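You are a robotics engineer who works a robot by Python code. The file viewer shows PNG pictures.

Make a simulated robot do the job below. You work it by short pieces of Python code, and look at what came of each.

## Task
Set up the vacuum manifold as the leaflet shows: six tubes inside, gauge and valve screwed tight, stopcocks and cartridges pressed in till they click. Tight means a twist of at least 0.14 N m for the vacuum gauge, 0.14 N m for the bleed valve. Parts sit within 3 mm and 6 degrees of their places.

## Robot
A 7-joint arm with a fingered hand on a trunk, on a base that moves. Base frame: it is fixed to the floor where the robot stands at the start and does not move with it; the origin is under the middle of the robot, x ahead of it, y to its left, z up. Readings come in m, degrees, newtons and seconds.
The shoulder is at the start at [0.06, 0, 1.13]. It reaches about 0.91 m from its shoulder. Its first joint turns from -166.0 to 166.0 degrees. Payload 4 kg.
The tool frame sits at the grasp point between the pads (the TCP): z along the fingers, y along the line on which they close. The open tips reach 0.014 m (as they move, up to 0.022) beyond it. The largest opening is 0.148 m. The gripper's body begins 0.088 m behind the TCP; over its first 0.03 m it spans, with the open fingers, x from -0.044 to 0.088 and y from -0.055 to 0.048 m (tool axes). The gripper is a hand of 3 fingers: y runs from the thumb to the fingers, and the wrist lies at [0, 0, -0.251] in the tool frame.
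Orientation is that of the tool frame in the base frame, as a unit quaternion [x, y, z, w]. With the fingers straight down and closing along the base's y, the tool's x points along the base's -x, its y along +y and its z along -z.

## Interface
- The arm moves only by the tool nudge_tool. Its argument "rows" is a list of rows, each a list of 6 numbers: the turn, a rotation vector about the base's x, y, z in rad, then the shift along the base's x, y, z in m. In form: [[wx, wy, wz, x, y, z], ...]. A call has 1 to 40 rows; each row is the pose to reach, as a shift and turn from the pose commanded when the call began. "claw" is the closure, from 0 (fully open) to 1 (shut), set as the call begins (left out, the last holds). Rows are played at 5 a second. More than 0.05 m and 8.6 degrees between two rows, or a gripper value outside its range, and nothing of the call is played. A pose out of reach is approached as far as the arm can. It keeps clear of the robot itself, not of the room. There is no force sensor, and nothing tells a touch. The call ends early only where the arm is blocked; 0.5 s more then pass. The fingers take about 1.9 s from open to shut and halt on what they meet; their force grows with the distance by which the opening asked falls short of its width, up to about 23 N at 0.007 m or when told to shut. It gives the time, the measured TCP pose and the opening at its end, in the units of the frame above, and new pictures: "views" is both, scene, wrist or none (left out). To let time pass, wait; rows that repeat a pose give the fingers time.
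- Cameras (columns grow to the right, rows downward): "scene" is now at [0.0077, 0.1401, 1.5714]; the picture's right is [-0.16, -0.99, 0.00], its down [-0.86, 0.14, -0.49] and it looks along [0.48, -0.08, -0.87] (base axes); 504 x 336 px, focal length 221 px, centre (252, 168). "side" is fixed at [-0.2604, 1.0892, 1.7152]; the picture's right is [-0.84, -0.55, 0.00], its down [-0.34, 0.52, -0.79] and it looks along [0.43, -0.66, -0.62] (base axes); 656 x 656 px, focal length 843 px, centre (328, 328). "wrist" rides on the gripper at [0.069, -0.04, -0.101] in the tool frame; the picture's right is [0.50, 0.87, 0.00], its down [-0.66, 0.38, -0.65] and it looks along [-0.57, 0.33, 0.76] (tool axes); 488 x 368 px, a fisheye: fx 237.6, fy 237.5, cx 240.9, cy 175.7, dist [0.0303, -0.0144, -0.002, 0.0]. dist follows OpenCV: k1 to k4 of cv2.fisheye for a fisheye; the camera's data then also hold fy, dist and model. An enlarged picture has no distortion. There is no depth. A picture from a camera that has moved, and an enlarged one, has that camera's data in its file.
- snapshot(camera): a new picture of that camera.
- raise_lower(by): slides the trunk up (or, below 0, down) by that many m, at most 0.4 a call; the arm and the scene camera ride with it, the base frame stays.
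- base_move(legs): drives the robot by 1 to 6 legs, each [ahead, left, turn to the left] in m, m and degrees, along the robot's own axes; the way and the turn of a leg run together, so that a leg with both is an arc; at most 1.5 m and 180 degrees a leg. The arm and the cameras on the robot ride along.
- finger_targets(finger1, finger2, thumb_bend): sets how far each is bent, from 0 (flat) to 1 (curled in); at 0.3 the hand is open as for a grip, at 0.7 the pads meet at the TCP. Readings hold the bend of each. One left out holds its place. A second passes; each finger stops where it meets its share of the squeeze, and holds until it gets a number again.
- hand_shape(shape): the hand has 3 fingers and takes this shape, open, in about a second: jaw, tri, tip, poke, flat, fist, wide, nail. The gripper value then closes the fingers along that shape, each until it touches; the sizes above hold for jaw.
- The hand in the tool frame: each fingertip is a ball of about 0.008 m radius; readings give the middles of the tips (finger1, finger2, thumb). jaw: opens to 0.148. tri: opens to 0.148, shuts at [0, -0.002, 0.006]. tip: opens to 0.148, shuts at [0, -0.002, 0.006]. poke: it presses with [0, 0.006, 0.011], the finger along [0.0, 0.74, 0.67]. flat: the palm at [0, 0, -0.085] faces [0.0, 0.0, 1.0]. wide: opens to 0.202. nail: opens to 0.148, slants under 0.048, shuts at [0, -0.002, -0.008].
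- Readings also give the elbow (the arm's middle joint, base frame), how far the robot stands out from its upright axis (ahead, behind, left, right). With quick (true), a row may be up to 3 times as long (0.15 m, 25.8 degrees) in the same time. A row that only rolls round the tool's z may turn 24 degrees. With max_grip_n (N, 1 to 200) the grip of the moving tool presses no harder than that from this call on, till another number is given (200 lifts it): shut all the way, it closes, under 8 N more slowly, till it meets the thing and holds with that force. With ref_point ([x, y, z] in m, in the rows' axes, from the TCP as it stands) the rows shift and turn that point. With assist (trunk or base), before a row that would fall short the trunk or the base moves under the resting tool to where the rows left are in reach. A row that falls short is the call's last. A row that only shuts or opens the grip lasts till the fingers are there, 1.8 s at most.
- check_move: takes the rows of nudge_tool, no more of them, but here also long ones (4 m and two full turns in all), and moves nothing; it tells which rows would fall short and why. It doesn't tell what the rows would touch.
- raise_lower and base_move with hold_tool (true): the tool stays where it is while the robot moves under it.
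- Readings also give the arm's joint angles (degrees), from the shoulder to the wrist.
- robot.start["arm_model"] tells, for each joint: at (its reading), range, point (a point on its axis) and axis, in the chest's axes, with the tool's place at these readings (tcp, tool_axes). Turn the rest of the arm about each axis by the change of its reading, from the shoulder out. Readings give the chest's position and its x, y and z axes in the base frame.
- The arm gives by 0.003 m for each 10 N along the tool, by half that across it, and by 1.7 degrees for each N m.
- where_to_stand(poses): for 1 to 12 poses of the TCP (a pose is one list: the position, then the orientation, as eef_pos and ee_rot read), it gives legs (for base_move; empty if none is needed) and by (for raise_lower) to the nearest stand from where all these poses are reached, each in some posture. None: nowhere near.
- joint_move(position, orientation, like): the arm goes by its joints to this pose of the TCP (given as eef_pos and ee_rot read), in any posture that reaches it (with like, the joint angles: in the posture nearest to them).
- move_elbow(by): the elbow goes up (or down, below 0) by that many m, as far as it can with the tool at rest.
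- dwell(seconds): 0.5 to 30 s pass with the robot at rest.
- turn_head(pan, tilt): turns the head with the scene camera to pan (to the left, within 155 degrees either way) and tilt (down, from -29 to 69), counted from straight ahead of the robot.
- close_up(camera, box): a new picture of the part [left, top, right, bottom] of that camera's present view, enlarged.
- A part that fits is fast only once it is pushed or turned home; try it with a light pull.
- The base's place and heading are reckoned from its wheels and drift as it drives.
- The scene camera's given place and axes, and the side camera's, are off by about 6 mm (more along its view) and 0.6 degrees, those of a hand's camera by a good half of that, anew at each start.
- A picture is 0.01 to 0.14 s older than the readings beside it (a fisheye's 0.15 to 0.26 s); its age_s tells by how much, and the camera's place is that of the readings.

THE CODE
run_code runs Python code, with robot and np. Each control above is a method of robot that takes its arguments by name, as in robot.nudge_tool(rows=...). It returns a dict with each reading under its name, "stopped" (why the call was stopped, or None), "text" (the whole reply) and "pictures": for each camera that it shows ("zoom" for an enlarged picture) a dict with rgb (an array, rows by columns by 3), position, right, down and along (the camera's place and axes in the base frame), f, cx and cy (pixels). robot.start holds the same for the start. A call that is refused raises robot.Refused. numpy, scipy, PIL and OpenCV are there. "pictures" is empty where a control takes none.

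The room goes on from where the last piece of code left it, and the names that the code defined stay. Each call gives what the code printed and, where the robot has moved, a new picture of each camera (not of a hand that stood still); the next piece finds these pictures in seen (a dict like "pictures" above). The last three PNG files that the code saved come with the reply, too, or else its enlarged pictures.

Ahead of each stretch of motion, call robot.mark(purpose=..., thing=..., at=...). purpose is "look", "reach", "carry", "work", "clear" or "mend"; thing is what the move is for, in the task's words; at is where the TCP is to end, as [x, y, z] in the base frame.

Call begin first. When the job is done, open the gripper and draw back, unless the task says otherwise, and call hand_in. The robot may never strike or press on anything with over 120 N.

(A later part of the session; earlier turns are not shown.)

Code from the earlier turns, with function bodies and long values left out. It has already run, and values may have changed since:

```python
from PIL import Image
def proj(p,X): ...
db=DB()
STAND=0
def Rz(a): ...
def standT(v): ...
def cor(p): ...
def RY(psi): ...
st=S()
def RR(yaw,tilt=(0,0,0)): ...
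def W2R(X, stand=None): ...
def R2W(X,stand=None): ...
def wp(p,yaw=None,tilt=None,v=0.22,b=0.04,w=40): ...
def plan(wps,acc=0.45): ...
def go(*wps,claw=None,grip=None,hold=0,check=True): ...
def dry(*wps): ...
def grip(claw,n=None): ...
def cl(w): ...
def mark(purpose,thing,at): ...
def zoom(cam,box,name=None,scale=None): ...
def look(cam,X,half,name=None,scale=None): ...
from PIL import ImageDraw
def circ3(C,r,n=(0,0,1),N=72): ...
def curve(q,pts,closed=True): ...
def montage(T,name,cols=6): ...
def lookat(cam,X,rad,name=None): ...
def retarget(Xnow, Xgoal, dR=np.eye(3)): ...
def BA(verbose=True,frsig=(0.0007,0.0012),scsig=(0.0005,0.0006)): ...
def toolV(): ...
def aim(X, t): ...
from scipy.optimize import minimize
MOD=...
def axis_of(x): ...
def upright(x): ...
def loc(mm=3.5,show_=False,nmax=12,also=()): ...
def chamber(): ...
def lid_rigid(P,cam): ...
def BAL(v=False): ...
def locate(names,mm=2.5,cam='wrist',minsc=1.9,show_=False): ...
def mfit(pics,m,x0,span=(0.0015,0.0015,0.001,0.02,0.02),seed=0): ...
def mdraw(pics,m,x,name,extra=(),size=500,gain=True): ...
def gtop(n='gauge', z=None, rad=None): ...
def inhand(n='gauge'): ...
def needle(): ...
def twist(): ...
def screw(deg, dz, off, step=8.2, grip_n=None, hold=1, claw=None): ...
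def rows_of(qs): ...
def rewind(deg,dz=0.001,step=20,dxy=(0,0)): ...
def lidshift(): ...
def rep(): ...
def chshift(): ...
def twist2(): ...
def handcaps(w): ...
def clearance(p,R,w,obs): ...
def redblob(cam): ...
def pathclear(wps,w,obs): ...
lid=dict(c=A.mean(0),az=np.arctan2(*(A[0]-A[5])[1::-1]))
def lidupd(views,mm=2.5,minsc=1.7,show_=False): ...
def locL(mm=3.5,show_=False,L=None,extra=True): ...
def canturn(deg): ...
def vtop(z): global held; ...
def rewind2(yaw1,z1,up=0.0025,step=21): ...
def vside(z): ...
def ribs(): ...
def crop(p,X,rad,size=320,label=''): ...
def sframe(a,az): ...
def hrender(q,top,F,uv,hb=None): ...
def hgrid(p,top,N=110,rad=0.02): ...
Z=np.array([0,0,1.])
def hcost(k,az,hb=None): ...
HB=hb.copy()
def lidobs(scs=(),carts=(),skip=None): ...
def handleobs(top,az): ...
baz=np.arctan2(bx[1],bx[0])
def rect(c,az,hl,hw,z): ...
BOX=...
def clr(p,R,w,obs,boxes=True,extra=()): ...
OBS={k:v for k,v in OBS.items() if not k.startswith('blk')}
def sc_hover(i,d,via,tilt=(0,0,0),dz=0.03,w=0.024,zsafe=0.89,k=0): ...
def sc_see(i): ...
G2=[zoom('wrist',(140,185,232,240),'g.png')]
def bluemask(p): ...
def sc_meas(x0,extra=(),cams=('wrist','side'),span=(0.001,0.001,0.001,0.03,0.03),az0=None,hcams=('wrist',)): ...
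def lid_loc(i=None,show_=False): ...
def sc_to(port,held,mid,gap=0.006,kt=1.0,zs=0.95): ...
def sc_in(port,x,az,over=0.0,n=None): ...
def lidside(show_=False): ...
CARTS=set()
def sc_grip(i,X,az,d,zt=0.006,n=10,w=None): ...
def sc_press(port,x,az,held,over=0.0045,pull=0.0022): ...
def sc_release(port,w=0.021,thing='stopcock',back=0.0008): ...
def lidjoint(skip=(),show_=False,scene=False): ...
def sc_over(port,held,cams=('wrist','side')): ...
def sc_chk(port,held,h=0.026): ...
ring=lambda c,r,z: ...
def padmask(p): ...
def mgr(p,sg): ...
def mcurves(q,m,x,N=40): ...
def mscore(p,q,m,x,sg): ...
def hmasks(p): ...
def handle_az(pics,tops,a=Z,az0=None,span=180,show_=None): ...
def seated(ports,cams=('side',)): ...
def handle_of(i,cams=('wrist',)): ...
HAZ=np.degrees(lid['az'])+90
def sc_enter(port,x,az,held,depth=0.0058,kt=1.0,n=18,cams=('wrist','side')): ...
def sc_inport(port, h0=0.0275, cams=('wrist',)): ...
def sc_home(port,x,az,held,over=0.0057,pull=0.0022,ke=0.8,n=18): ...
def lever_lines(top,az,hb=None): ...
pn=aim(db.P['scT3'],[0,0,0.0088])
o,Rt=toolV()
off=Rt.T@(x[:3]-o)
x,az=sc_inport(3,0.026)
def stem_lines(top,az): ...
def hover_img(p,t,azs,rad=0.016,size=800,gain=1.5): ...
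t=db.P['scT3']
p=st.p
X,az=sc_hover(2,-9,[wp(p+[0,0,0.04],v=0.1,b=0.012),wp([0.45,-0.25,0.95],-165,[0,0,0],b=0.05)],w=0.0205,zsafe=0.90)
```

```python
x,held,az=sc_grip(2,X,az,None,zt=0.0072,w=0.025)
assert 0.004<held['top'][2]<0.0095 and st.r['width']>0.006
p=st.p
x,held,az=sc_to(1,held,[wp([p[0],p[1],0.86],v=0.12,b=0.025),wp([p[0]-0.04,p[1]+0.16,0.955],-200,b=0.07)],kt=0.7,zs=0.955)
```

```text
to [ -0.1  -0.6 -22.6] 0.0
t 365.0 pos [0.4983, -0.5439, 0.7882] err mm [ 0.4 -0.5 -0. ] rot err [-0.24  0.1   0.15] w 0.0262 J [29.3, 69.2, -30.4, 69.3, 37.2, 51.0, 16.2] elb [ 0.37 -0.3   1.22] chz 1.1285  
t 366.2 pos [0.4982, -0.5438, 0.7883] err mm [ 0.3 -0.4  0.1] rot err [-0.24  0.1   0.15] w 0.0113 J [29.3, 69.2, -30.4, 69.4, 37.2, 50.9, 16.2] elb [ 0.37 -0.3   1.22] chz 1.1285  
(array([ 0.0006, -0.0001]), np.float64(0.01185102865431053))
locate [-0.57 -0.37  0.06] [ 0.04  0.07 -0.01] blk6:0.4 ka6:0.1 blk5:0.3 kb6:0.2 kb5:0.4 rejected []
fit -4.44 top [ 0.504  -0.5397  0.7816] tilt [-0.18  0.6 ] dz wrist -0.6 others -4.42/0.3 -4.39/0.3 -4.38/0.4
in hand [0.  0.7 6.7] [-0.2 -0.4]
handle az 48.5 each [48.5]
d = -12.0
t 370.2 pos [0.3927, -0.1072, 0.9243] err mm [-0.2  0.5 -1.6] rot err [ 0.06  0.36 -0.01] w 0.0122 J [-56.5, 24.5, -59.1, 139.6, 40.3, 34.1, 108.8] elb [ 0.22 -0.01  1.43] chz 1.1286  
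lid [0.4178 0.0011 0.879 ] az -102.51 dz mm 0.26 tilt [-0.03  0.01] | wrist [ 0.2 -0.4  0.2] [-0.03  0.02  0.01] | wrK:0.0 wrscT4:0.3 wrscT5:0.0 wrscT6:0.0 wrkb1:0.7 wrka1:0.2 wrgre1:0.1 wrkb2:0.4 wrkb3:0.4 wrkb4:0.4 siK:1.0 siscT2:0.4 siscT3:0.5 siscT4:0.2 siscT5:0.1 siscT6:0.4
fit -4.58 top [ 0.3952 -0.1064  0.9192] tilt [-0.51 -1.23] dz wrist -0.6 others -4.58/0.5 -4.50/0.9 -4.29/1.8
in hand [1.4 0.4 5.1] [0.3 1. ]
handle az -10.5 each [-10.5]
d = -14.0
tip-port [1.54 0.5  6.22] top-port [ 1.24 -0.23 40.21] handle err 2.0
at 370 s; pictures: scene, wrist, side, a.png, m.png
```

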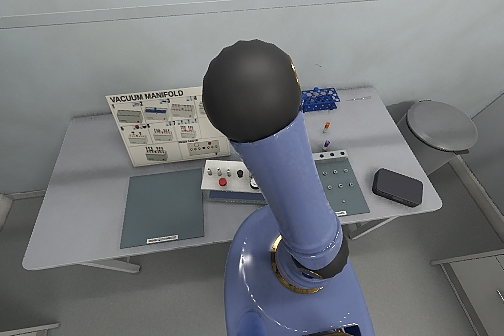

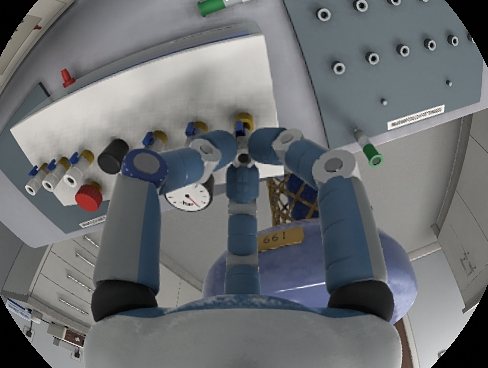

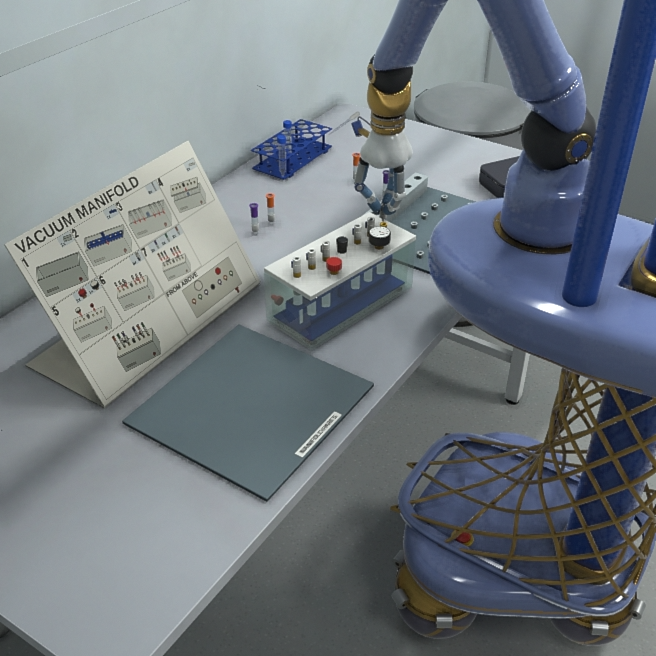

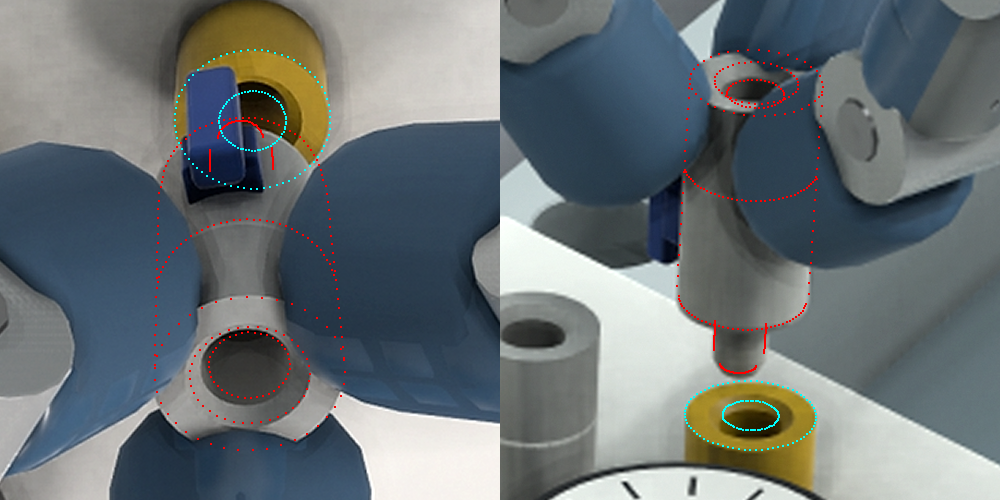

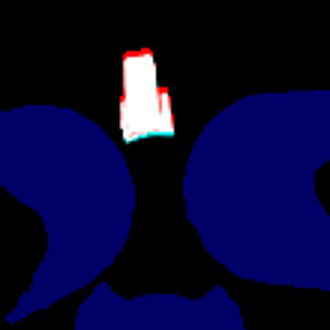

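```python
P=db.P['portB1']; res=[]
for t0 in ([0.01,-0.03],[0.02,-0.01],[0,-0.04]):
    xx=mfit(st.pics,MOD['sc'],np.r_[x[:3],t0],(0.0005,0.0005,0.0005,0.008,0.008)); print(((xx[:3]-axis_of(xx)*0.034-P)*1000).round(2)); res.append((xx,st.dzw))
xx,st.dzw=res[0]; mdraw(st.pics,MOD['sc'],xx,'a.png',[circ3(P,0.003),circ3(P,0.007)]); handle_az(st.pics[:1],[xx[:3]+[0,0,st.dzw]],axis_of(xx),az,20,'m.png');
```

```text
fit -4.76 top [ 0.3952 -0.106   0.9196] tilt [ 0.43 -1.6 ] dz wrist -0.7 others -4.67/0.8 -4.67/0.5 -4.57/0.6
[0.99 1.14 6.63]
fit -4.69 top [ 0.3956 -0.1063  0.9193] tilt [ 0.61 -0.87] dz wrist -0.3 others -4.69/0.1 -4.69/0.1 -4.68/0.0
[1.27 0.34 6.25]
fit -4.96 top [ 0.3952 -0.1064  0.9192] tilt [ 0.3  -2.81] dz wrist -0.5 others -4.96/0.3 -4.94/0.1 -4.53/0.3
[1.06 1.44 6.21]
handle az -13.8 each [-13.8]
at 370 s; pictures: a.png, m.png
```

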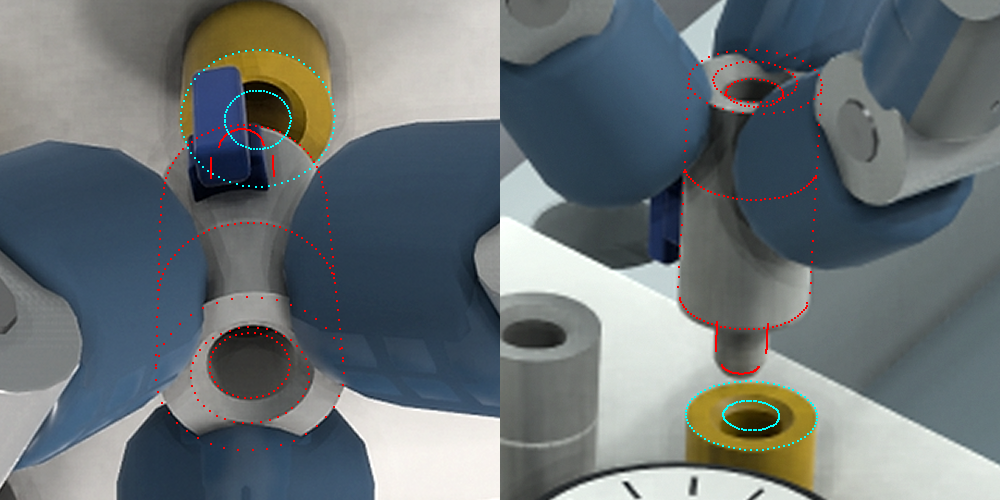

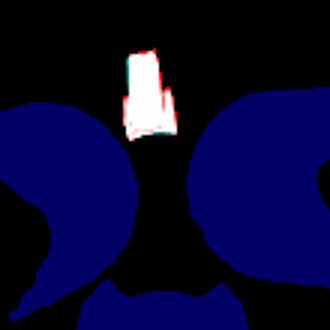

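```python
def mfit(pics,m,x0,span=(0.0015,0.0015,0.001,0.02,0.02),seed=0):
    qs=[cor(p) for p in pics]; rng=np.random.default_rng(seed); span=np.r_[span,0.0007]; x0=np.r_[np.array(x0,float)[:5],0]; L=m['L']
    def pm(q): return q['f']/((x0[:3]-q['position'])@q['along'])/1000
    def cost(y,mm):
        x=x0+y*span; s=0
        for p,q in zip(pics,qs): s-=mscore(p,q,m,x[:5]+([0,0,x[5],0,0] if p['cam']=='wrist' else 0),round(max(0.8,mm*pm(q)),1))
        return s+0.01*(y**2).sum()+0.02*y[5]**2
    def nm(y,mm,stp,it): return minimize(cost,y,args=(mm,),method='Nelder-Mead',options=dict(initial_simplex=np.r_[[y],y+np.eye(6)*stp*rng.choice([-1,1],6)],maxfev=it,xatol=0.01,fatol=1e-3)).x
    c=[(cost(y,0.4),y) for y in np.r_[np.zeros((1,6)),rng.normal(size=(400,6))*0.8]]; c.sort(key=lambda t:t[0]); best=[]
    for _,y in c[:5]: y=nm(nm(y,0.4,0.4,160),0.15,0.2,200); best.append((cost(y,0.15),y))
    for k in range(10):
        best.sort(key=lambda t:t[0]); y=best[0][1]+rng.normal(size=6)*np.minimum(np.array([0.0004,0.0004,0.0004,0.0007/L,0.0007/L,0.0003])/span,1.0); y=nm(y,0.15,0.25,220); best.append((cost(y,0.15),y))
    best.sort(key=lambda t:t[0]); x=x0+best[0][1]*span; st.dzw=x[5]; tip=lambda y:(lambda v:v[:3]-axis_of(v)*L)(x0+y*span)
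    print('fit %.2f'%best[0][0],'top',x[:3],'tilt',np.degrees(x[3:5]).round(2),'dz wrist %.1f'%(x[5]*1000),'others',' '.join('%.2f/%.1f'%(b[0],np.linalg.norm(tip(b[1])-tip(best[0][1]))*1000) for b in best[1:5])); return x[:5]
x,held,az=sc_over(1,held)
def sc_enter(port,x,az,held,depth=0.0058,kt=1.0,n=18):
    P=db.P['portB%d'%port]; e=(az-np.degrees(lid['az'])-90+180)%360-180; tip=x[:3]-axis_of(x)*0.034; xx=x.copy(); xx[3:5]*=kt
    pn,y,tl=retarget(tip,P+[0,0,0.0015],Rz(np.radians(-e))@upright(xx)); print('corr',((pn-st.p)*1000).round(1),round(y-st.yaw,1),np.degrees(tl).round(1))
    go(wp(pn,y,tl,v=0.02,w=6,b=0.0005),wp(pn-[0,0,0.0015+depth*0.6],v=0.015))
    go(wp(pn-[0,0,0.0015+depth],v=0.01),hold=2,claw=1.0,grip=n)
    lidjoint(skip=['portB%d'%port]); return sc_inport(port,0.028,('wrist','side'))
tipe=x[:3]-axis_of(x)*0.034-db.P['portB1']; assert abs(tipe[0]-0.00105)<0.0005 and abs(tipe[1]-0.0013)<0.0006
x,az=sc_enter(1,x,az,held,kt=0.85)
```

```text
lid [0.4178 0.0011 0.8789] az -102.51 dz mm 0.25 tilt [-0.02  0.01] | wrist [ 0.2 -0.4  0.2] [-0.03  0.02  0.01] | wrK:0.2 wrscT4:0.4 wrscT5:0.1 wrscT6:0.0 wrkb1:0.7 wrka1:0.2 wrgre1:0.2 wrkb2:0.4 wrkb3:0.4 wrkb4:0.4 siK:1.1 siscT2:0.4 siscT3:0.4 siscT4:0.4 siscT5:0.1 siscT6:0.3
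fit -5.19 top [ 0.3957 -0.1063  0.9193] tilt [ 1.74 -2.56] dz wrist -0.3 others -5.11/0.4 -5.02/0.5 -5.02/0.4 -4.93/1.2
in hand [1.6 0.  5. ] [ 2.7 -0.1]
handle az -13.3 each [-13.3]
d = -11.2
tip-port [0.63 1.36 6.35] top-port [ 1.66 -0.16 40.3 ] handle err -0.7
corr [-1.6  0.1 -4.9] 0.7 [-1.9 -1.6  0. ]
t 371.5 pos [0.3901, -0.1069, 0.915] err mm [-1.2  0.6 -1. ] rot err [ 0.38  0.2  -0.24] w 0.0117 J [-57.5, 25.1, -57.9, 141.4, 41.7, 29.9, 108.7] elb [ 0.21 -0.01  1.42] chz 1.1286  
t 372.4 pos [0.3913, -0.1063, 0.9123] err mm [ 0.   1.2 -1.4] rot err [ 0.38  0.2  -0.24] w 0.0111 J [-56.9, 25.3, -57.2, 141.4, 42.3, 29.6, 108.1] elb [ 0.21 -0.01  1.43] chz 1.1286  
lid [0.4178 0.0012 0.879 ] az -102.51 dz mm 0.27 tilt [-0.03  0.01] | wrist [ 0.6 -0.1  0.5] [-0.02 -0.02  0.06] | wrK:0.3 wrscT4:0.1 wrscT5:0.3 wrscT6:0.2 wrkb1:0.2 wrka1:0.2 wrgre1:0.0 wrkb2:0.1 wrkb3:0.2 wrkb4:0.2 wrkb5:0.2 siK:0.9 siscT2:0.5 siscT3:0.5 siscT4:0.3 siscT5:0.1 siscT6:0.4
handle az -15.8 each [-15.8]
top-port [-1.28 -0.64 28.9 ] lean [-2.3 -1.1] handle err -3.2
at 372 s; pictures: scene, wrist, side, a.png, m.png
```

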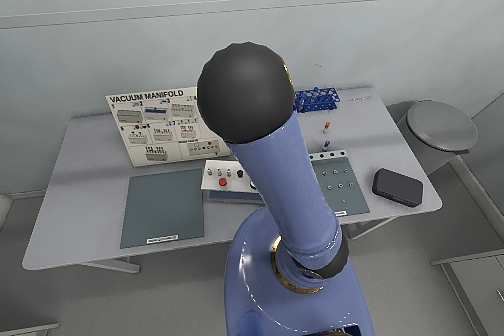

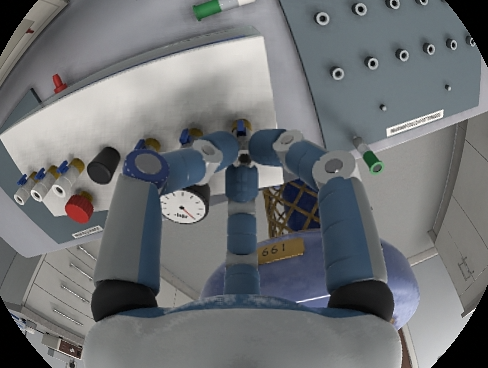

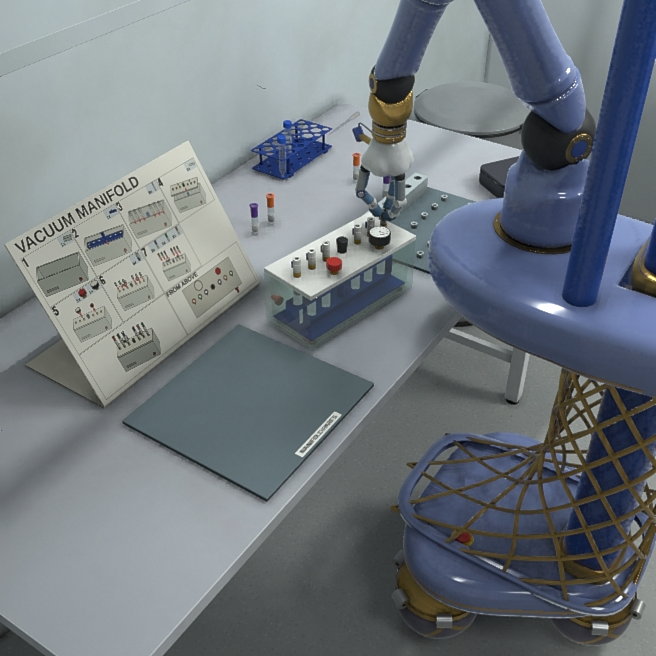

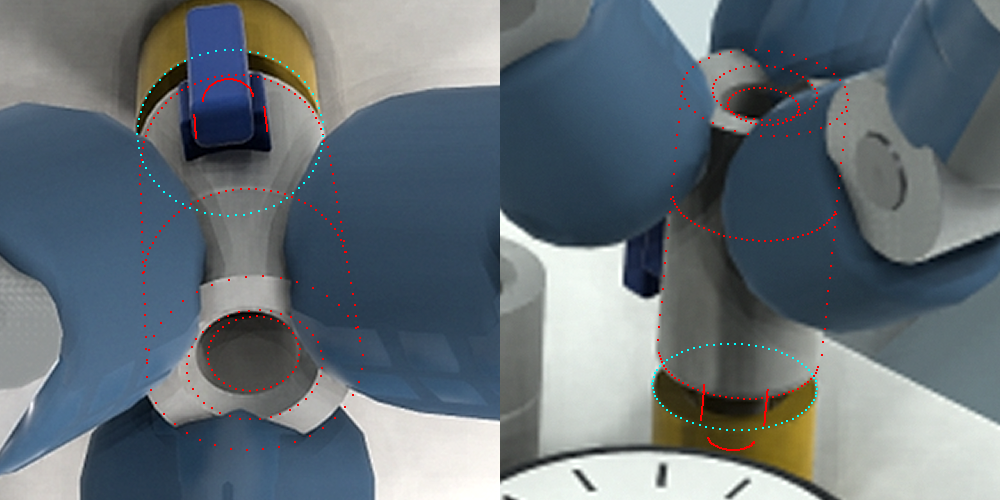

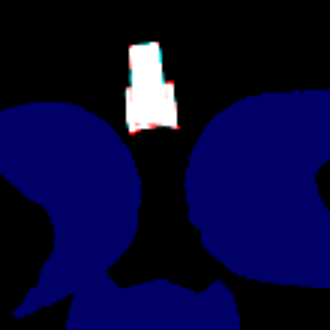

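```python
P=db.P['portB1']; xx=x.copy(); xx[3:5]*=0.85; tip=x[:3]-axis_of(x)*0.034
pn,y,tl=retarget(tip,P+[0,0,-0.0065],Rz(np.radians(3.0))@upright(xx)); go(wp(pn,y,tl,v=0.008,w=8),hold=2)
lidjoint(skip=['portB1']); x,az=sc_inport(1,0.0275,('wrist','side'))
if abs(az-np.degrees(lid['az'])-90)<2.6 and x[2]-P[2]<0.0287: x,az=sc_home(1,x,az,held,pull=0.0016)
```

```text
t 373.7 pos [0.391, -0.1051, 0.9125] err mm [-1.4  1.8  0.3] rot err [ 0.06  0.13 -0.01] w 0.0114 J [-57.3, 27.2, -56.8, 139.7, 40.2, 31.6, 107.9] elb [0.22 0.   1.42] chz 1.1286  
lid [0.4178 0.0011 0.879 ] az -102.53 dz mm 0.26 tilt [-0.03  0.  ] | wrist [ 0.4 -1.3  0.3] [0.03 0.03 0.07] | wrK:0.5 wrscT4:0.4 wrscT5:0.2 wrkb1:0.3 wrka1:0.0 wrgre1:0.7 wrkb2:0.2 wrka2:0.1 wrkb3:0.5 wrkb4:0.3 wrkb5:0.6 siK:0.8 siscT2:0.4 siscT3:0.4 siscT4:0.3 siscT5:0.1 siscT6:0.2
handle az -11.3 each [-11.3]
top-port [ 0.62  0.62 27.8 ] lean [1.1 1.1] handle err 1.2
t 375.4 pos [0.3916, -0.1052, 0.9075] err mm [-0.4  2.1  2.8] rot err [0.06 0.1  0.11] w 0.0135 J [-56.2, 27.8, -55.7, 139.8, 41.6, 30.9, 107.6] elb [0.22 0.   1.42] chz 1.1304  
give under the press mm [-0.4  2.1  2.8]
t 376.7 pos [0.3908, -0.107, 0.9123] err mm [-1.2  0.3  0.3] rot err [ 0.21  0.15 -0.14] w 0.0111 J [-57.3, 27.2, -57.0, 139.8, 40.4, 31.6, 108.5] elb [0.22 0.   1.42] chz 1.1295  
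lid [0.4178 0.0012 0.879 ] az -102.53 dz mm 0.28 tilt [-0.02  0.01] | wrist [-0.7 -0.9  0.4] [ 0.01 -0.01  0.04] | wrK:0.5 wrscT4:0.2 wrscT5:0.4 wrkb1:0.5 wrka1:0.2 wrgre1:0.4 wrkb2:0.3 wrka2:0.2 wrkb3:0.4 wrkb4:0.5 wrkb5:0.6 siK:1.2 siscT2:0.4 siscT3:0.5 siscT4:0.4 siscT5:0.1 siscT6:0.2
handle az -11.8 each [-11.8]
top-port [-0.29  0.   26.2 ] lean [-0.6  0. ] handle err 0.8
in hand [1.6 0.5 5.9]
at 377 s; pictures: scene, wrist, side, a.png, m.png, s.png
```

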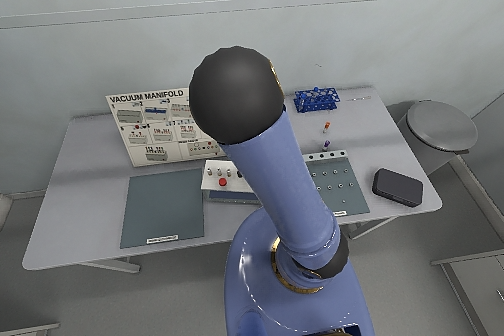

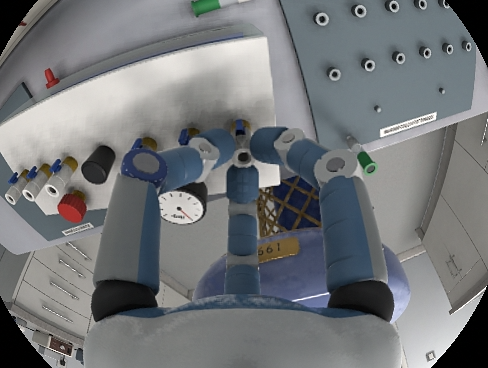

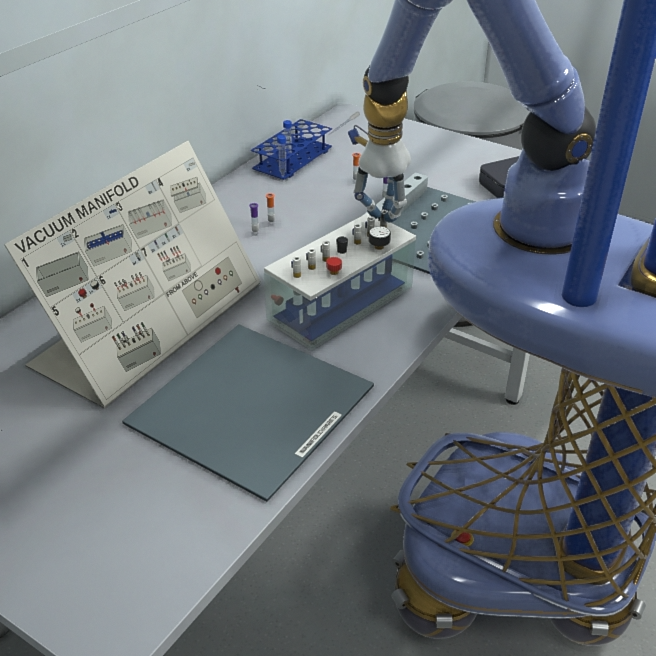

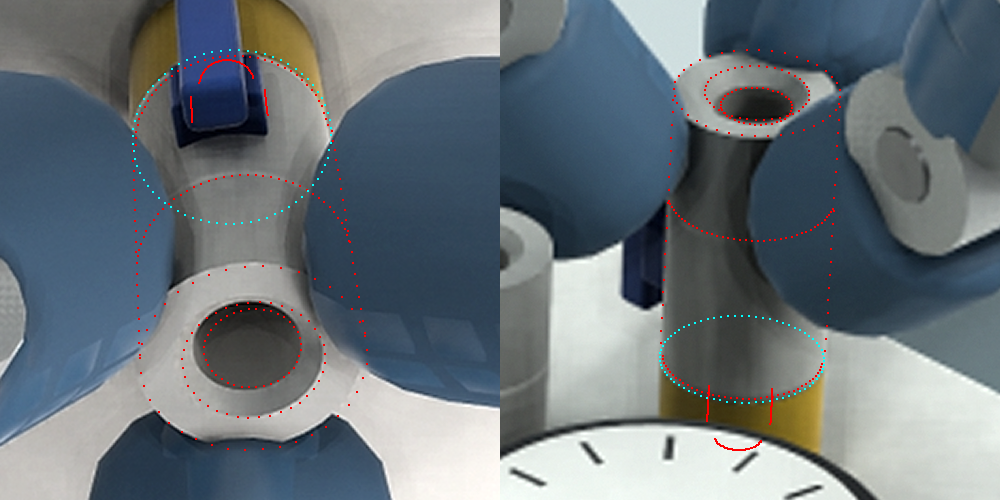

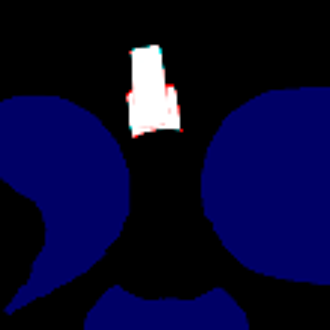

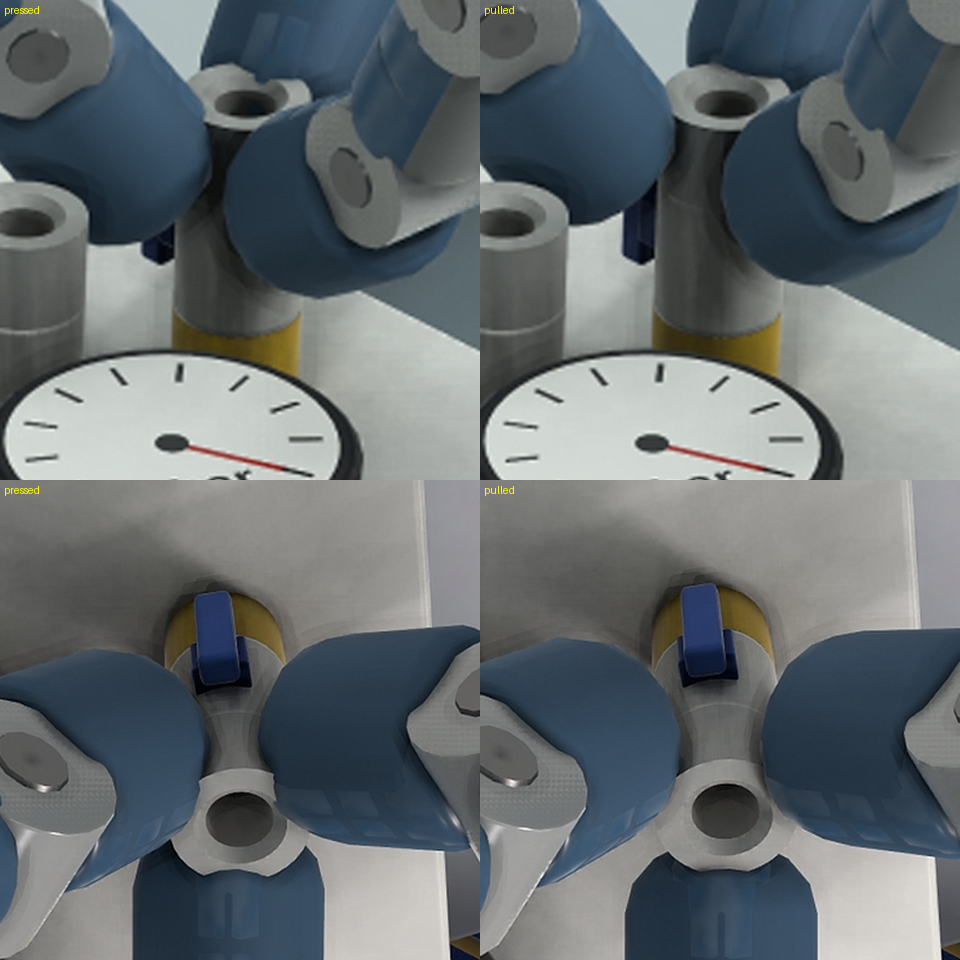

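```python
def mcurves(q,m,x,N=40):
    top=np.array(x[:3]); a=axis_of(x) if 'axf' not in m else m['axf'](x); out=[]; d=q['position']-top; d=d-a*(d@a); D=np.linalg.norm(d); d/=D; s=np.cross(a,d)
    for c in m['circ']:
        r,z,w=c[:3]; arc=c[3] if len(c)>3 else 180; th=np.radians(np.linspace(-arc,arc,N,endpoint=arc<180))
        uv,n=curve(q,top-a*z+r*(np.outer(np.cos(th),d)+np.outer(np.sin(th),s)),arc>=180); out.append((uv,n,np.full(N,w/N)))
    for r,z0,z1,w in m['sil']:
        zs=np.linspace(z0,z1,N//2)
        for sg in(-1,1):
            e=d*r*r/D+sg*s*r*np.sqrt(1-(r/D)**2); uv,n=curve(q,top+e-np.outer(zs,a),False); out.append((uv,n,np.full(N//2,w/N)))
    return out
def cartmod(v,lying=False):
    rf,tf,rb,z1,z2,z3,rc,z4=np.array(v)/1000
    m=dict(circ=[(rf,0,1.2,85 if lying else 180),(rf,tf,0.5,85),(rb,z1,1,85),(rb,z2,0.7,85),(rb,z3,1,85),(rc,z4,0.4,85),(0.002,0.070,0.2,80)]+([] if lying else [(0.0068,0,0.6)]),sil=[(rb,0.004,z1,1.5),(rb,z2,z3,1.5),(rb,z1,z2,0.4),(0.0028,0.064,0.068,0.3)],L=0.070,sat=3.0,mask=True)
    if lying: m['axf']=lambda x:np.array([np.cos(x[3])*np.cos(x[4]),np.sin(x[3])*np.cos(x[4]),np.sin(x[4])]); m['mask']=False
    return m
cv=np.array([9.7,2,7.7,23,43,60.5,6.2,62])
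gl=np.array([0.49,-0.092,0.756,np.radians(84),np.radians(2)]); GP=[G2[0],G2[2],G2[3]]; GQ=[cor(p) for p in GP]
def cst(y,sg): return -sum(mscore(p,q,cartmod(cv+y[5:]*0.5,True),gl+y[:5]*[0.002,0.002,0.001,0.03,0.02],sg) for p,q in zip(GP,GQ))+0.002*(y**2).sum()
rng=np.random.default_rng(0); Y=[np.r_[rng.normal(size=5)*[1.5,1.5,0.5,1.5,0.5],np.zeros(8)] for _ in range(400)]; y=min(Y,key=lambda y:cst(y,4.0))
for sg,stp in ((4.0,0.6),(2.0,0.4),(1.2,0.3),(1.2,0.2)): y=minimize(cst,y,args=(sg,),method='Nelder-Mead',options=dict(initial_simplex=np.r_[[y],y+np.eye(13)*stp],maxfev=900)).x
cv=cv+y[5:]*0.5; gl=gl+y[:5]*[0.002,0.002,0.001,0.03,0.02]; ML=cartmod(cv,True); print(cv.round(2),gl[:3],np.degrees(gl[3:]),'tip',gl[:3]-ML['axf'](gl)*0.07,cst(y*0,1.2))
st.dzw=0; mdraw(GP,ML,gl,'a.png')
MOD['cart']=cartmod(cv); T=[]
for n in ('pur1','ora1','ora2'):
    p=look('side',db.P[n]-[0,0,0.035],28); mdraw([p],MOD['cart'],np.r_[db.P[n],0,0],'b.png'); T.append(Image.open('b.png').crop((0,0,500,500)))
montage(T,'m.png',3)
```

```text
[ 9.32  0.05  7.43 25.93 44.09 61.96  5.9  61.63] [ 0.4846 -0.0967  0.7565] [83.8479  1.6056] tip [ 0.4771 -0.1663  0.7545] -19.43499307092138
at 377 s; pictures: a.png, b.png, m.png
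```

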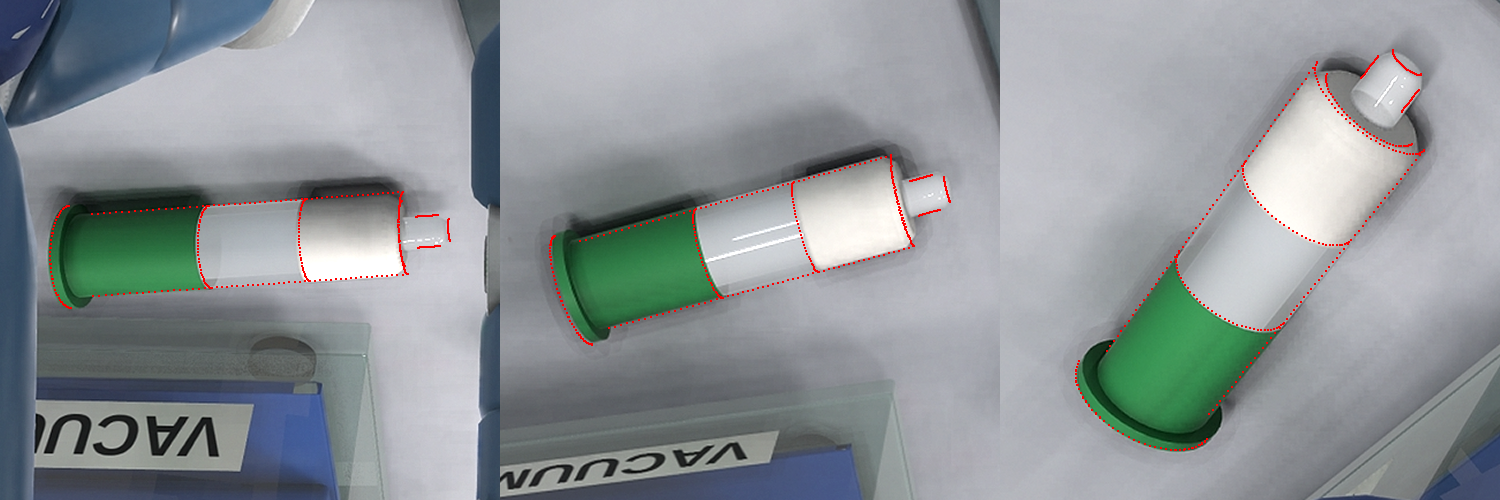

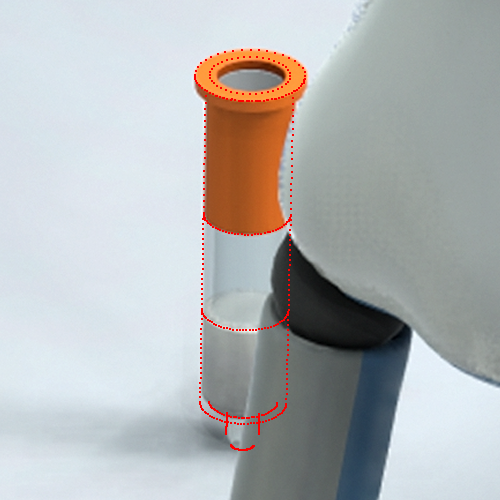

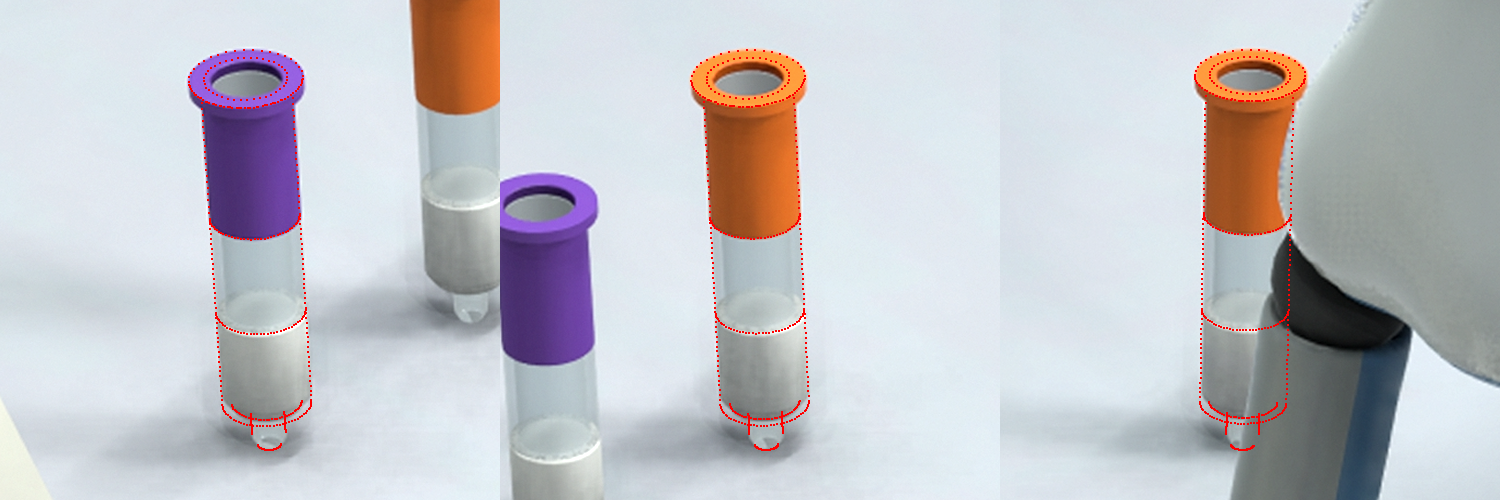

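```python
cv=np.array([9.5,2,7.5,26,44,60.2,6.0,62]); MOD['cart']=cartmod(cv); MOD['cart']['circ'][-1]=(0.0058,0,0.6); ML=cartmod(cv,True); ZT=0.7469
ga=ML['axf'](gl); gah=np.r_[ga[:2],0]/np.linalg.norm(ga[:2]); gout=np.cross(gah,Z); gyaw=np.degrees(gl[3])-360; print(gout,gyaw)
def capsW(p,R,w):
    s=np.linspace(0,1,10)[:,None]; caps=handcaps(w); P=np.concatenate([a+(b-a)*s for a,b,r in caps]); return np.array(p)+P@R.T,np.repeat([r for a,b,r in caps],10)
def boxd(P,rad,n):
    c,az,hl,hw,z=BOX[n]; L=(P-c)@Rz(az); d=np.c_[np.abs(L[:,0])-hl,np.abs(L[:,1])-hw,P[:,2]-z]; return (np.linalg.norm(np.maximum(d,0),axis=1)+np.minimum(d.max(1),0)-rad).min()
def cartd(P,rad,top=None,a=None):
    top=gl[:3] if top is None else top; a=ga if a is None else a; s=(top-P)@a; r=np.linalg.norm(P-(top-np.outer(s,a)),axis=1); out=9
    for s0,s1,rr in ((0,0.002,0.0095),(0,0.062,0.0075),(0.06,0.07,0.003)):
        d=np.c_[np.maximum(s0-s,s-s1),r-rr]; out=min(out,(np.linalg.norm(np.maximum(d,0),axis=1)+np.minimum(d.max(1),0)-rad).min())
    return out
wallc=np.r_[(db.P['ch1']+db.P['ch2']+db.P['ch3']+db.P['ch4'])[:2]/4,0]; BOX['chamber']=(wallc,np.radians(77.6),0.1352,0.0602,0.869); BOX['mat']=(np.array([0.40,-0.33,0]),baz,0.153,0.15,0.7548)
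best=[]
for w in (0.030,0.033,0.036):
  for th in (10,13,16,19,22):
    for dy in (0,-3,-6):
      for s0 in (0.027,0.031):
        for off in np.arange(-0.002,0.012,0.001):
            tl=gah*np.radians(th); R=RR(gyaw+dy,tl); assert (-R[:,2])@gout>0
            C=gl[:3]-ga*s0; p=C+gout*off-R@[0,-0.005,0.011]; P_,rad=capsW(p,R,w); p[2]-=(P_[:,2]-rad).min()-ZT; P_,rad=capsW(p,R,w)
            cw=boxd(P_,rad,'chamber'); cc=cartd(P_,rad); fz=P_[0,2]-ZT; fy=-(P_[0]-C)@gout; fy2=-(P_[30]-C)@gout
            if cw>0.002 and cc>0.0003: best.append((round(min(fy,fy2)*1000-fz*1000,1),w,th,dy,s0,round(off*1000),round(cw*1000,1),round(cc*1000,1),round(fz*1000,1),round(fy*1000,1),round(fy2*1000,1),round(min(boxd(P_,rad,'block'),boxd(P_,rad,'mat'))*1000,1)))
best.sort(reverse=True)
for b in best[:12]: print([float(v) for v in b])
print([(j['range']) for j in robot.start['arm_model']['joints']] if 'joints' in robot.start['arm_model'] else robot.start['arm_model'])
```

```text
[ 0.9942 -0.1072  0.    ] -276.15213235857277
[-8.1, 0.03, 19.0, -6.0, 0.031, 0.0, 2.2, 0.7, 22.1, 18.0, 13.9, 25.8]
[-8.3, 0.03, 19.0, 0.0, 0.031, 3.0, 2.4, 0.6, 21.4, 13.1, 13.1, 23.1]
[-8.7, 0.03, 19.0, -3.0, 0.031, 2.0, 2.7, 0.3, 21.8, 15.1, 13.0, 24.4]
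[-8.8, 0.033, 19.0, -3.0, 0.031, 2.0, 2.1, 0.9, 22.5, 15.9, 13.7, 24.0]
[-9.4, 0.036, 19.0, 0.0, 0.031, 4.0, 2.1, 1.2, 22.9, 13.5, 13.5, 22.1]
[-9.4, 0.033, 19.0, 0.0, 0.031, 4.0, 2.7, 0.9, 22.2, 12.8, 12.8, 22.6]
[-9.4, 0.03, 22.0, 0.0, 0.031, 2.0, 2.3, 2.3, 23.2, 13.8, 13.8, 24.2]
[-9.5, 0.036, 19.0, -6.0, 0.031, 1.0, 2.1, 0.3, 23.6, 18.7, 14.1, 24.8]
[-9.8, 0.03, 22.0, -3.0, 0.031, 1.0, 2.6, 1.4, 23.6, 15.7, 13.7, 25.5]
[-9.8, 0.03, 22.0, -3.0, 0.027, 1.0, 2.2, 0.4, 23.6, 15.7, 13.7, 28.7]
[-10.0, 0.036, 19.0, -3.0, 0.031, 3.0, 2.5, 0.4, 23.3, 15.6, 13.3, 23.4]
[-10.1, 0.033, 22.0, -3.0, 0.031, 1.0, 2.0, 2.4, 24.4, 16.5, 14.4, 25.1]
{'at': [3.63, -16.35, -55.01, 123.02, -14.48, 67.19, -141.8], 'range': [[-164.0, 164.0], [-84.0, 118.0], [-147.0, 147.0], [2.0, 147.0], [-164.0, 164.0], [-115.0, 115.0], [-172.0, 172.0]], 'point': [[0.06, 0.0, -0.1617], [0.0601, 0.0, 0.0002], [0.0317, 0.0018, 0.0971], [-0.0163, -0.0251, 0.3291], [0.044, -0.1165, 0.3216], [0.1693, -0.2759, 0.2363], [0.1693, -0.2759, 0.1663]], 'axis': [[-0.0001, 0.0, -1.0], [0.0634, 0.998, 0.0], [-0.2808, 0.0178, 0.9596], [0.8209, 0.5225, 0.2306], [0.57, -0.7245, -0.3876], [0.7859, 0.6183, 0.0], [0.0, 0.0, -1.0]], 'slides': [False, False, False, False, False, False, False], 'tcp': [0.1693, -0.2759, -0.0144], 'tool_axes': [[-1.0, 0.0002, 0.0], [0.0002, 1.0, 0.0], [0.0, 0.0, -1.0]]}
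at 377 s; pictures: none, as the robot has not moved
```

```python
def lean_pose(w,th,dy,s0,off):
    tl=gah*np.radians(th); R=RR(gyaw+dy,tl); C=gl[:3]-ga*s0; p=C+gout*off-R@[0,-0.005,0.011]; P_,rad=capsW(p,R,w); p[2]-=(P_[:,2]-rad).min()-ZT; P_,rad=capsW(p,R,w)
    return p,gyaw+dy,tl,[round(v*1000,1) for v in (boxd(P_,rad,'chamber'),cartd(P_,rad),P_[0,2]-ZT,-(P_[0]-C)@gout,-(P_[30]-C)@gout,(P_[60]-C)@gout)]
for a in [(0.032,21,-2,0.029,0.003),(0.032,22,-2,0.029,0.0035),(0.032,24,-2,0.029,0.003),(0.034,22,-2,0.029,0.004)]: print(a,lean_pose(*a)[3])
pW,yW,tW,_=lean_pose(0.032,22,-2,0.029,0.0035); dyaw=np.degrees(db.stand[STAND][2]); Rs=standT(db.stand[STAND])[0]
def horiz(psi,top,s0=0.029):
    yaw=psi-360-dyaw; a=np.radians(yaw); tl=np.radians(90)*np.array([np.sin(a),-np.cos(a),0]); R=RR(yaw,tl); return W2R(np.array(top)-[0,0,s0])-R@[0,-0.005,0.0118],yaw,tl
base=[wp(st.p+[0,0,0.04]),wp(W2R(pW)+[0.03,0,0.13],yW-dyaw,Rs.T@tW),wp(W2R(pW)),wp(W2R(pW)+[0.03,0,0],None,[0,0,0]),wp(W2R(pW)+[0.04,0,0.15])]
dry(*base)
for psi in (100,84,70,55):
    ph,yh,th_=horiz(psi,db.P['scT2']+[0,0,0.07+0.007]); print(psi,ph,RR(yh,th_).round(2)[:,0],end=' ')
    dry(*base,wp(ph+[0.03,-0.03,0.05],yh,th_),wp(ph),wp(ph-[0,0,0.02]))
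```

```text
(0.032, 21, -2, 0.029, 0.003) [np.float64(3.2), np.float64(0.3), np.float64(23.4), np.float64(14.0), np.float64(12.6), np.float64(21.7)]
(0.032, 22, -2, 0.029, 0.0035) [np.float64(4.0), np.float64(0.3), np.float64(24.0), np.float64(13.4), np.float64(12.0), np.float64(22.0)]
(0.032, 24, -2, 0.029, 0.003) [np.float64(4.1), np.float64(1.3), np.float64(25.3), np.float64(13.7), np.float64(12.3), np.float64(21.3)]
(0.034, 22, -2, 0.029, 0.004) [np.float64(4.1), np.float64(0.3), np.float64(24.6), np.float64(13.4), np.float64(12.0), np.float64(23.5)]
18 every row is in reach
fingertips at the last pose, as now bent (base frame): [[0.514, -0.139, 0.92], [0.517, -0.116, 0.92], [0.535, -0.13, 0.92]]
100 [ 0.3974 -0.0868  0.953 ] [ 0. -0. -1.] 30 every row is in reach
fingertips at the last pose, as now bent (base frame): [[0.389, -0.081, 0.921], [0.389, -0.081, 0.944], [0.409, -0.078, 0.933]]
84 [ 0.3941 -0.0854  0.953 ] [-0. -0. -1.] 30 every row is in reach
fingertips at the last pose, as now bent (base frame): [[0.387, -0.078, 0.921], [0.387, -0.078, 0.944], [0.407, -0.08, 0.933]]
70 [ 0.3916 -0.0836  0.953 ] [-0. -0. -1.] 30 every row is in reach
fingertips at the last pose, as now bent (base frame): [[0.387, -0.074, 0.921], [0.387, -0.074, 0.944], [0.405, -0.081, 0.933]]
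55 [ 0.3895 -0.081   0.953 ] [-0. -0. -1.] 30 every row is in reach
fingertips at the last pose, as now bent (base frame): [[0.387, -0.071, 0.921], [0.387, -0.071, 0.944], [0.403, -0.083, 0.933]]
at 377 s; pictures: scene, wrist, side
```

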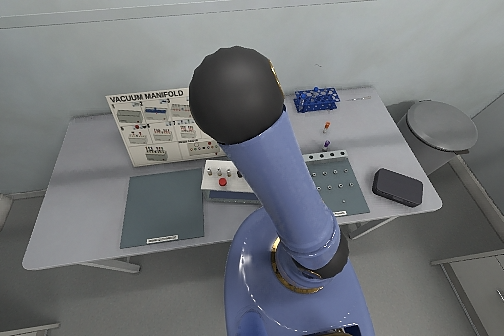

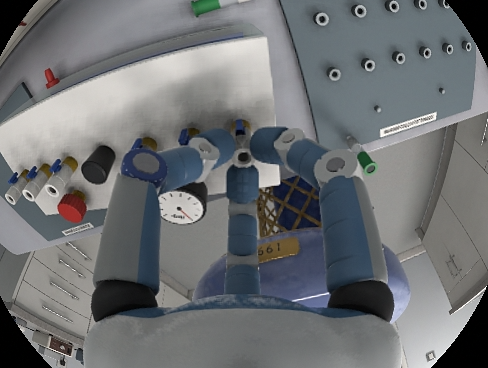

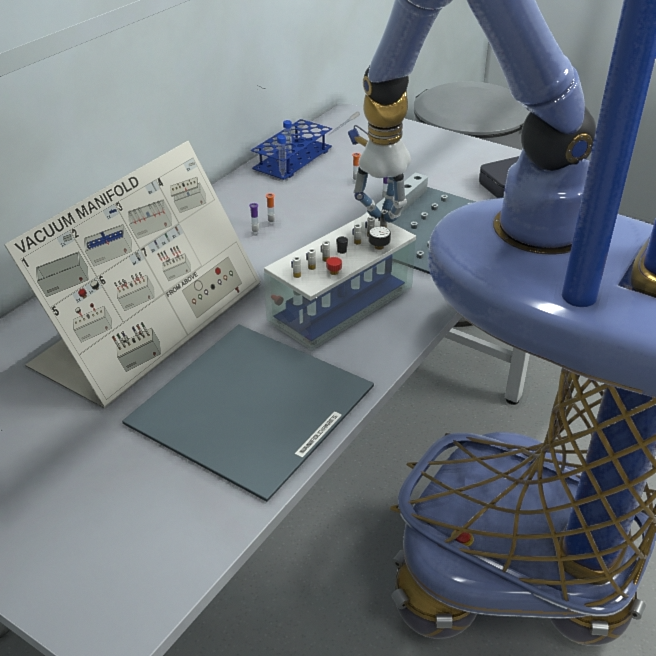

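```python
def pathclr(wps,w,obs,extra=()):
    qs=plan(list(wps)); Q=np.r_[[np.r_[st.p,st.yaw,st.tilt]],qs]; Q=np.array([Q[i]+(Q[i+1]-Q[i])*s for i in range(len(qs)) for s in (0.25,0.5,0.75,1)]); Rs=standT(db.stand[STAND])[0]
    c=[clr(R2W(q[:3]),Rs@RR(q[3],q[4:]),w,obs,extra=extra) for q in Q]; k=int(np.argmin([v[0] for v in c])); return round(c[k][0]*1000,1),c[k][1],Q[k][:3].round(3)
def allobs(skip=()):
    O=dict(OBS); O.update(lidobs(range(1,7),CARTS)); return {k:v for k,v in O.items() if k not in skip}
up=sc_release(1,w=0.024,back=-0.0005)
pW,yW,tW,_=lean_pose(0.032,22,-2,0.029,0.0035); pR=W2R(pW); tR=Rs.T@tW; yR=yW-dyaw; ax=-RR(yR,tR)[:,2]
W=[up,wp(pR+ax*0.185,yR,tR,b=0.04),wp(pR+ax*0.035,v=0.12)]; c=pathclr(W,0.032,allobs(['p1'])); print(c); assert c[0]>3
mark('reach','green cartridge',pR); go(*W,claw=cl(0.032),hold=2)
def gre_fit(g0,pic,span=(0.0015,0.0015,0.0003,0.03,0.005),m=None):
    m=m or dict(ML,mask=True); q=cor(pic); span=np.array(span); rng=np.random.default_rng(0)
    f=lambda y,sg:-mscore(pic,q,m,g0+y*span,sg)+0.005*(y**2).sum()
    y=min(np.r_[np.zeros((1,5)),rng.normal(size=(500,5))],key=lambda y:f(y,4.0))
    for sg,stp in ((4.0,0.5),(2.0,0.3),(1.2,0.2)): y=minimize(f,y,args=(sg,),method='Nelder-Mead',options=dict(initial_simplex=np.r_[[y],y+np.eye(5)*stp],maxfev=400)).x
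    g=g0+y*span; st.dzw=0; mdraw([pic],m,g,'a.png',size=800); print('score %.2f'%f(y,1.2),g[:3],np.degrees(g[3:]).round(1),'moved',((g-g0)[:3]*1000).round(1)); return g
loc(); BA(False); pic=lookat('wrist',gl[:3]-ga*0.035,0.05); g=gre_fit(gl,pic)
```

```text
t 377.9 pos [0.3912, -0.1064, 0.9114] err mm [-0.8  0.9 -1.1] rot err [ 0.21  0.15 -0.14] w 0.0254 J [-57.5, 27.1, -57.3, 139.8, 40.2, 31.7, 108.7] elb [0.22 0.   1.42] chz 1.1295  
(np.float64(4.3), 'p2', array([ 0.392, -0.107,  0.915]))
t 381.4 pos [0.4939, -0.1305, 0.8087] err mm [-2.  -0.1  0.1] rot err [ 0.12  0.1  -0.21] w 0.0332 J [-33.3, 68.2, -50.5, 96.1, 51.9, 69.1, 149.3] elb [0.39 0.03 1.23] chz 1.1291  
locate [-1.08 -0.24 -0.24] [-0.01  0.02 -0.04] ka1:0.2 kb1:0.1 kb2:0.5 gre1:0.2 rejected []
BA rms 0.41 n 821 big: []
stand 1 [-0.6  0.4] 0.12; stand 2 [-0.3  0.7] 0.22; stand 3 [ 0.8 -2.6] 0.42; stand 4 [ 0.4 -1.7] 0.6; frame off [-0.4 -0.2 -0. ] [-0.01  0.01 -0.03]
score -6.00 [ 0.484  -0.0956  0.757 ] [83.8  1.5] moved [-0.6  1.1  0.5]
at 381 s; pictures: scene, wrist, side, a.png
```

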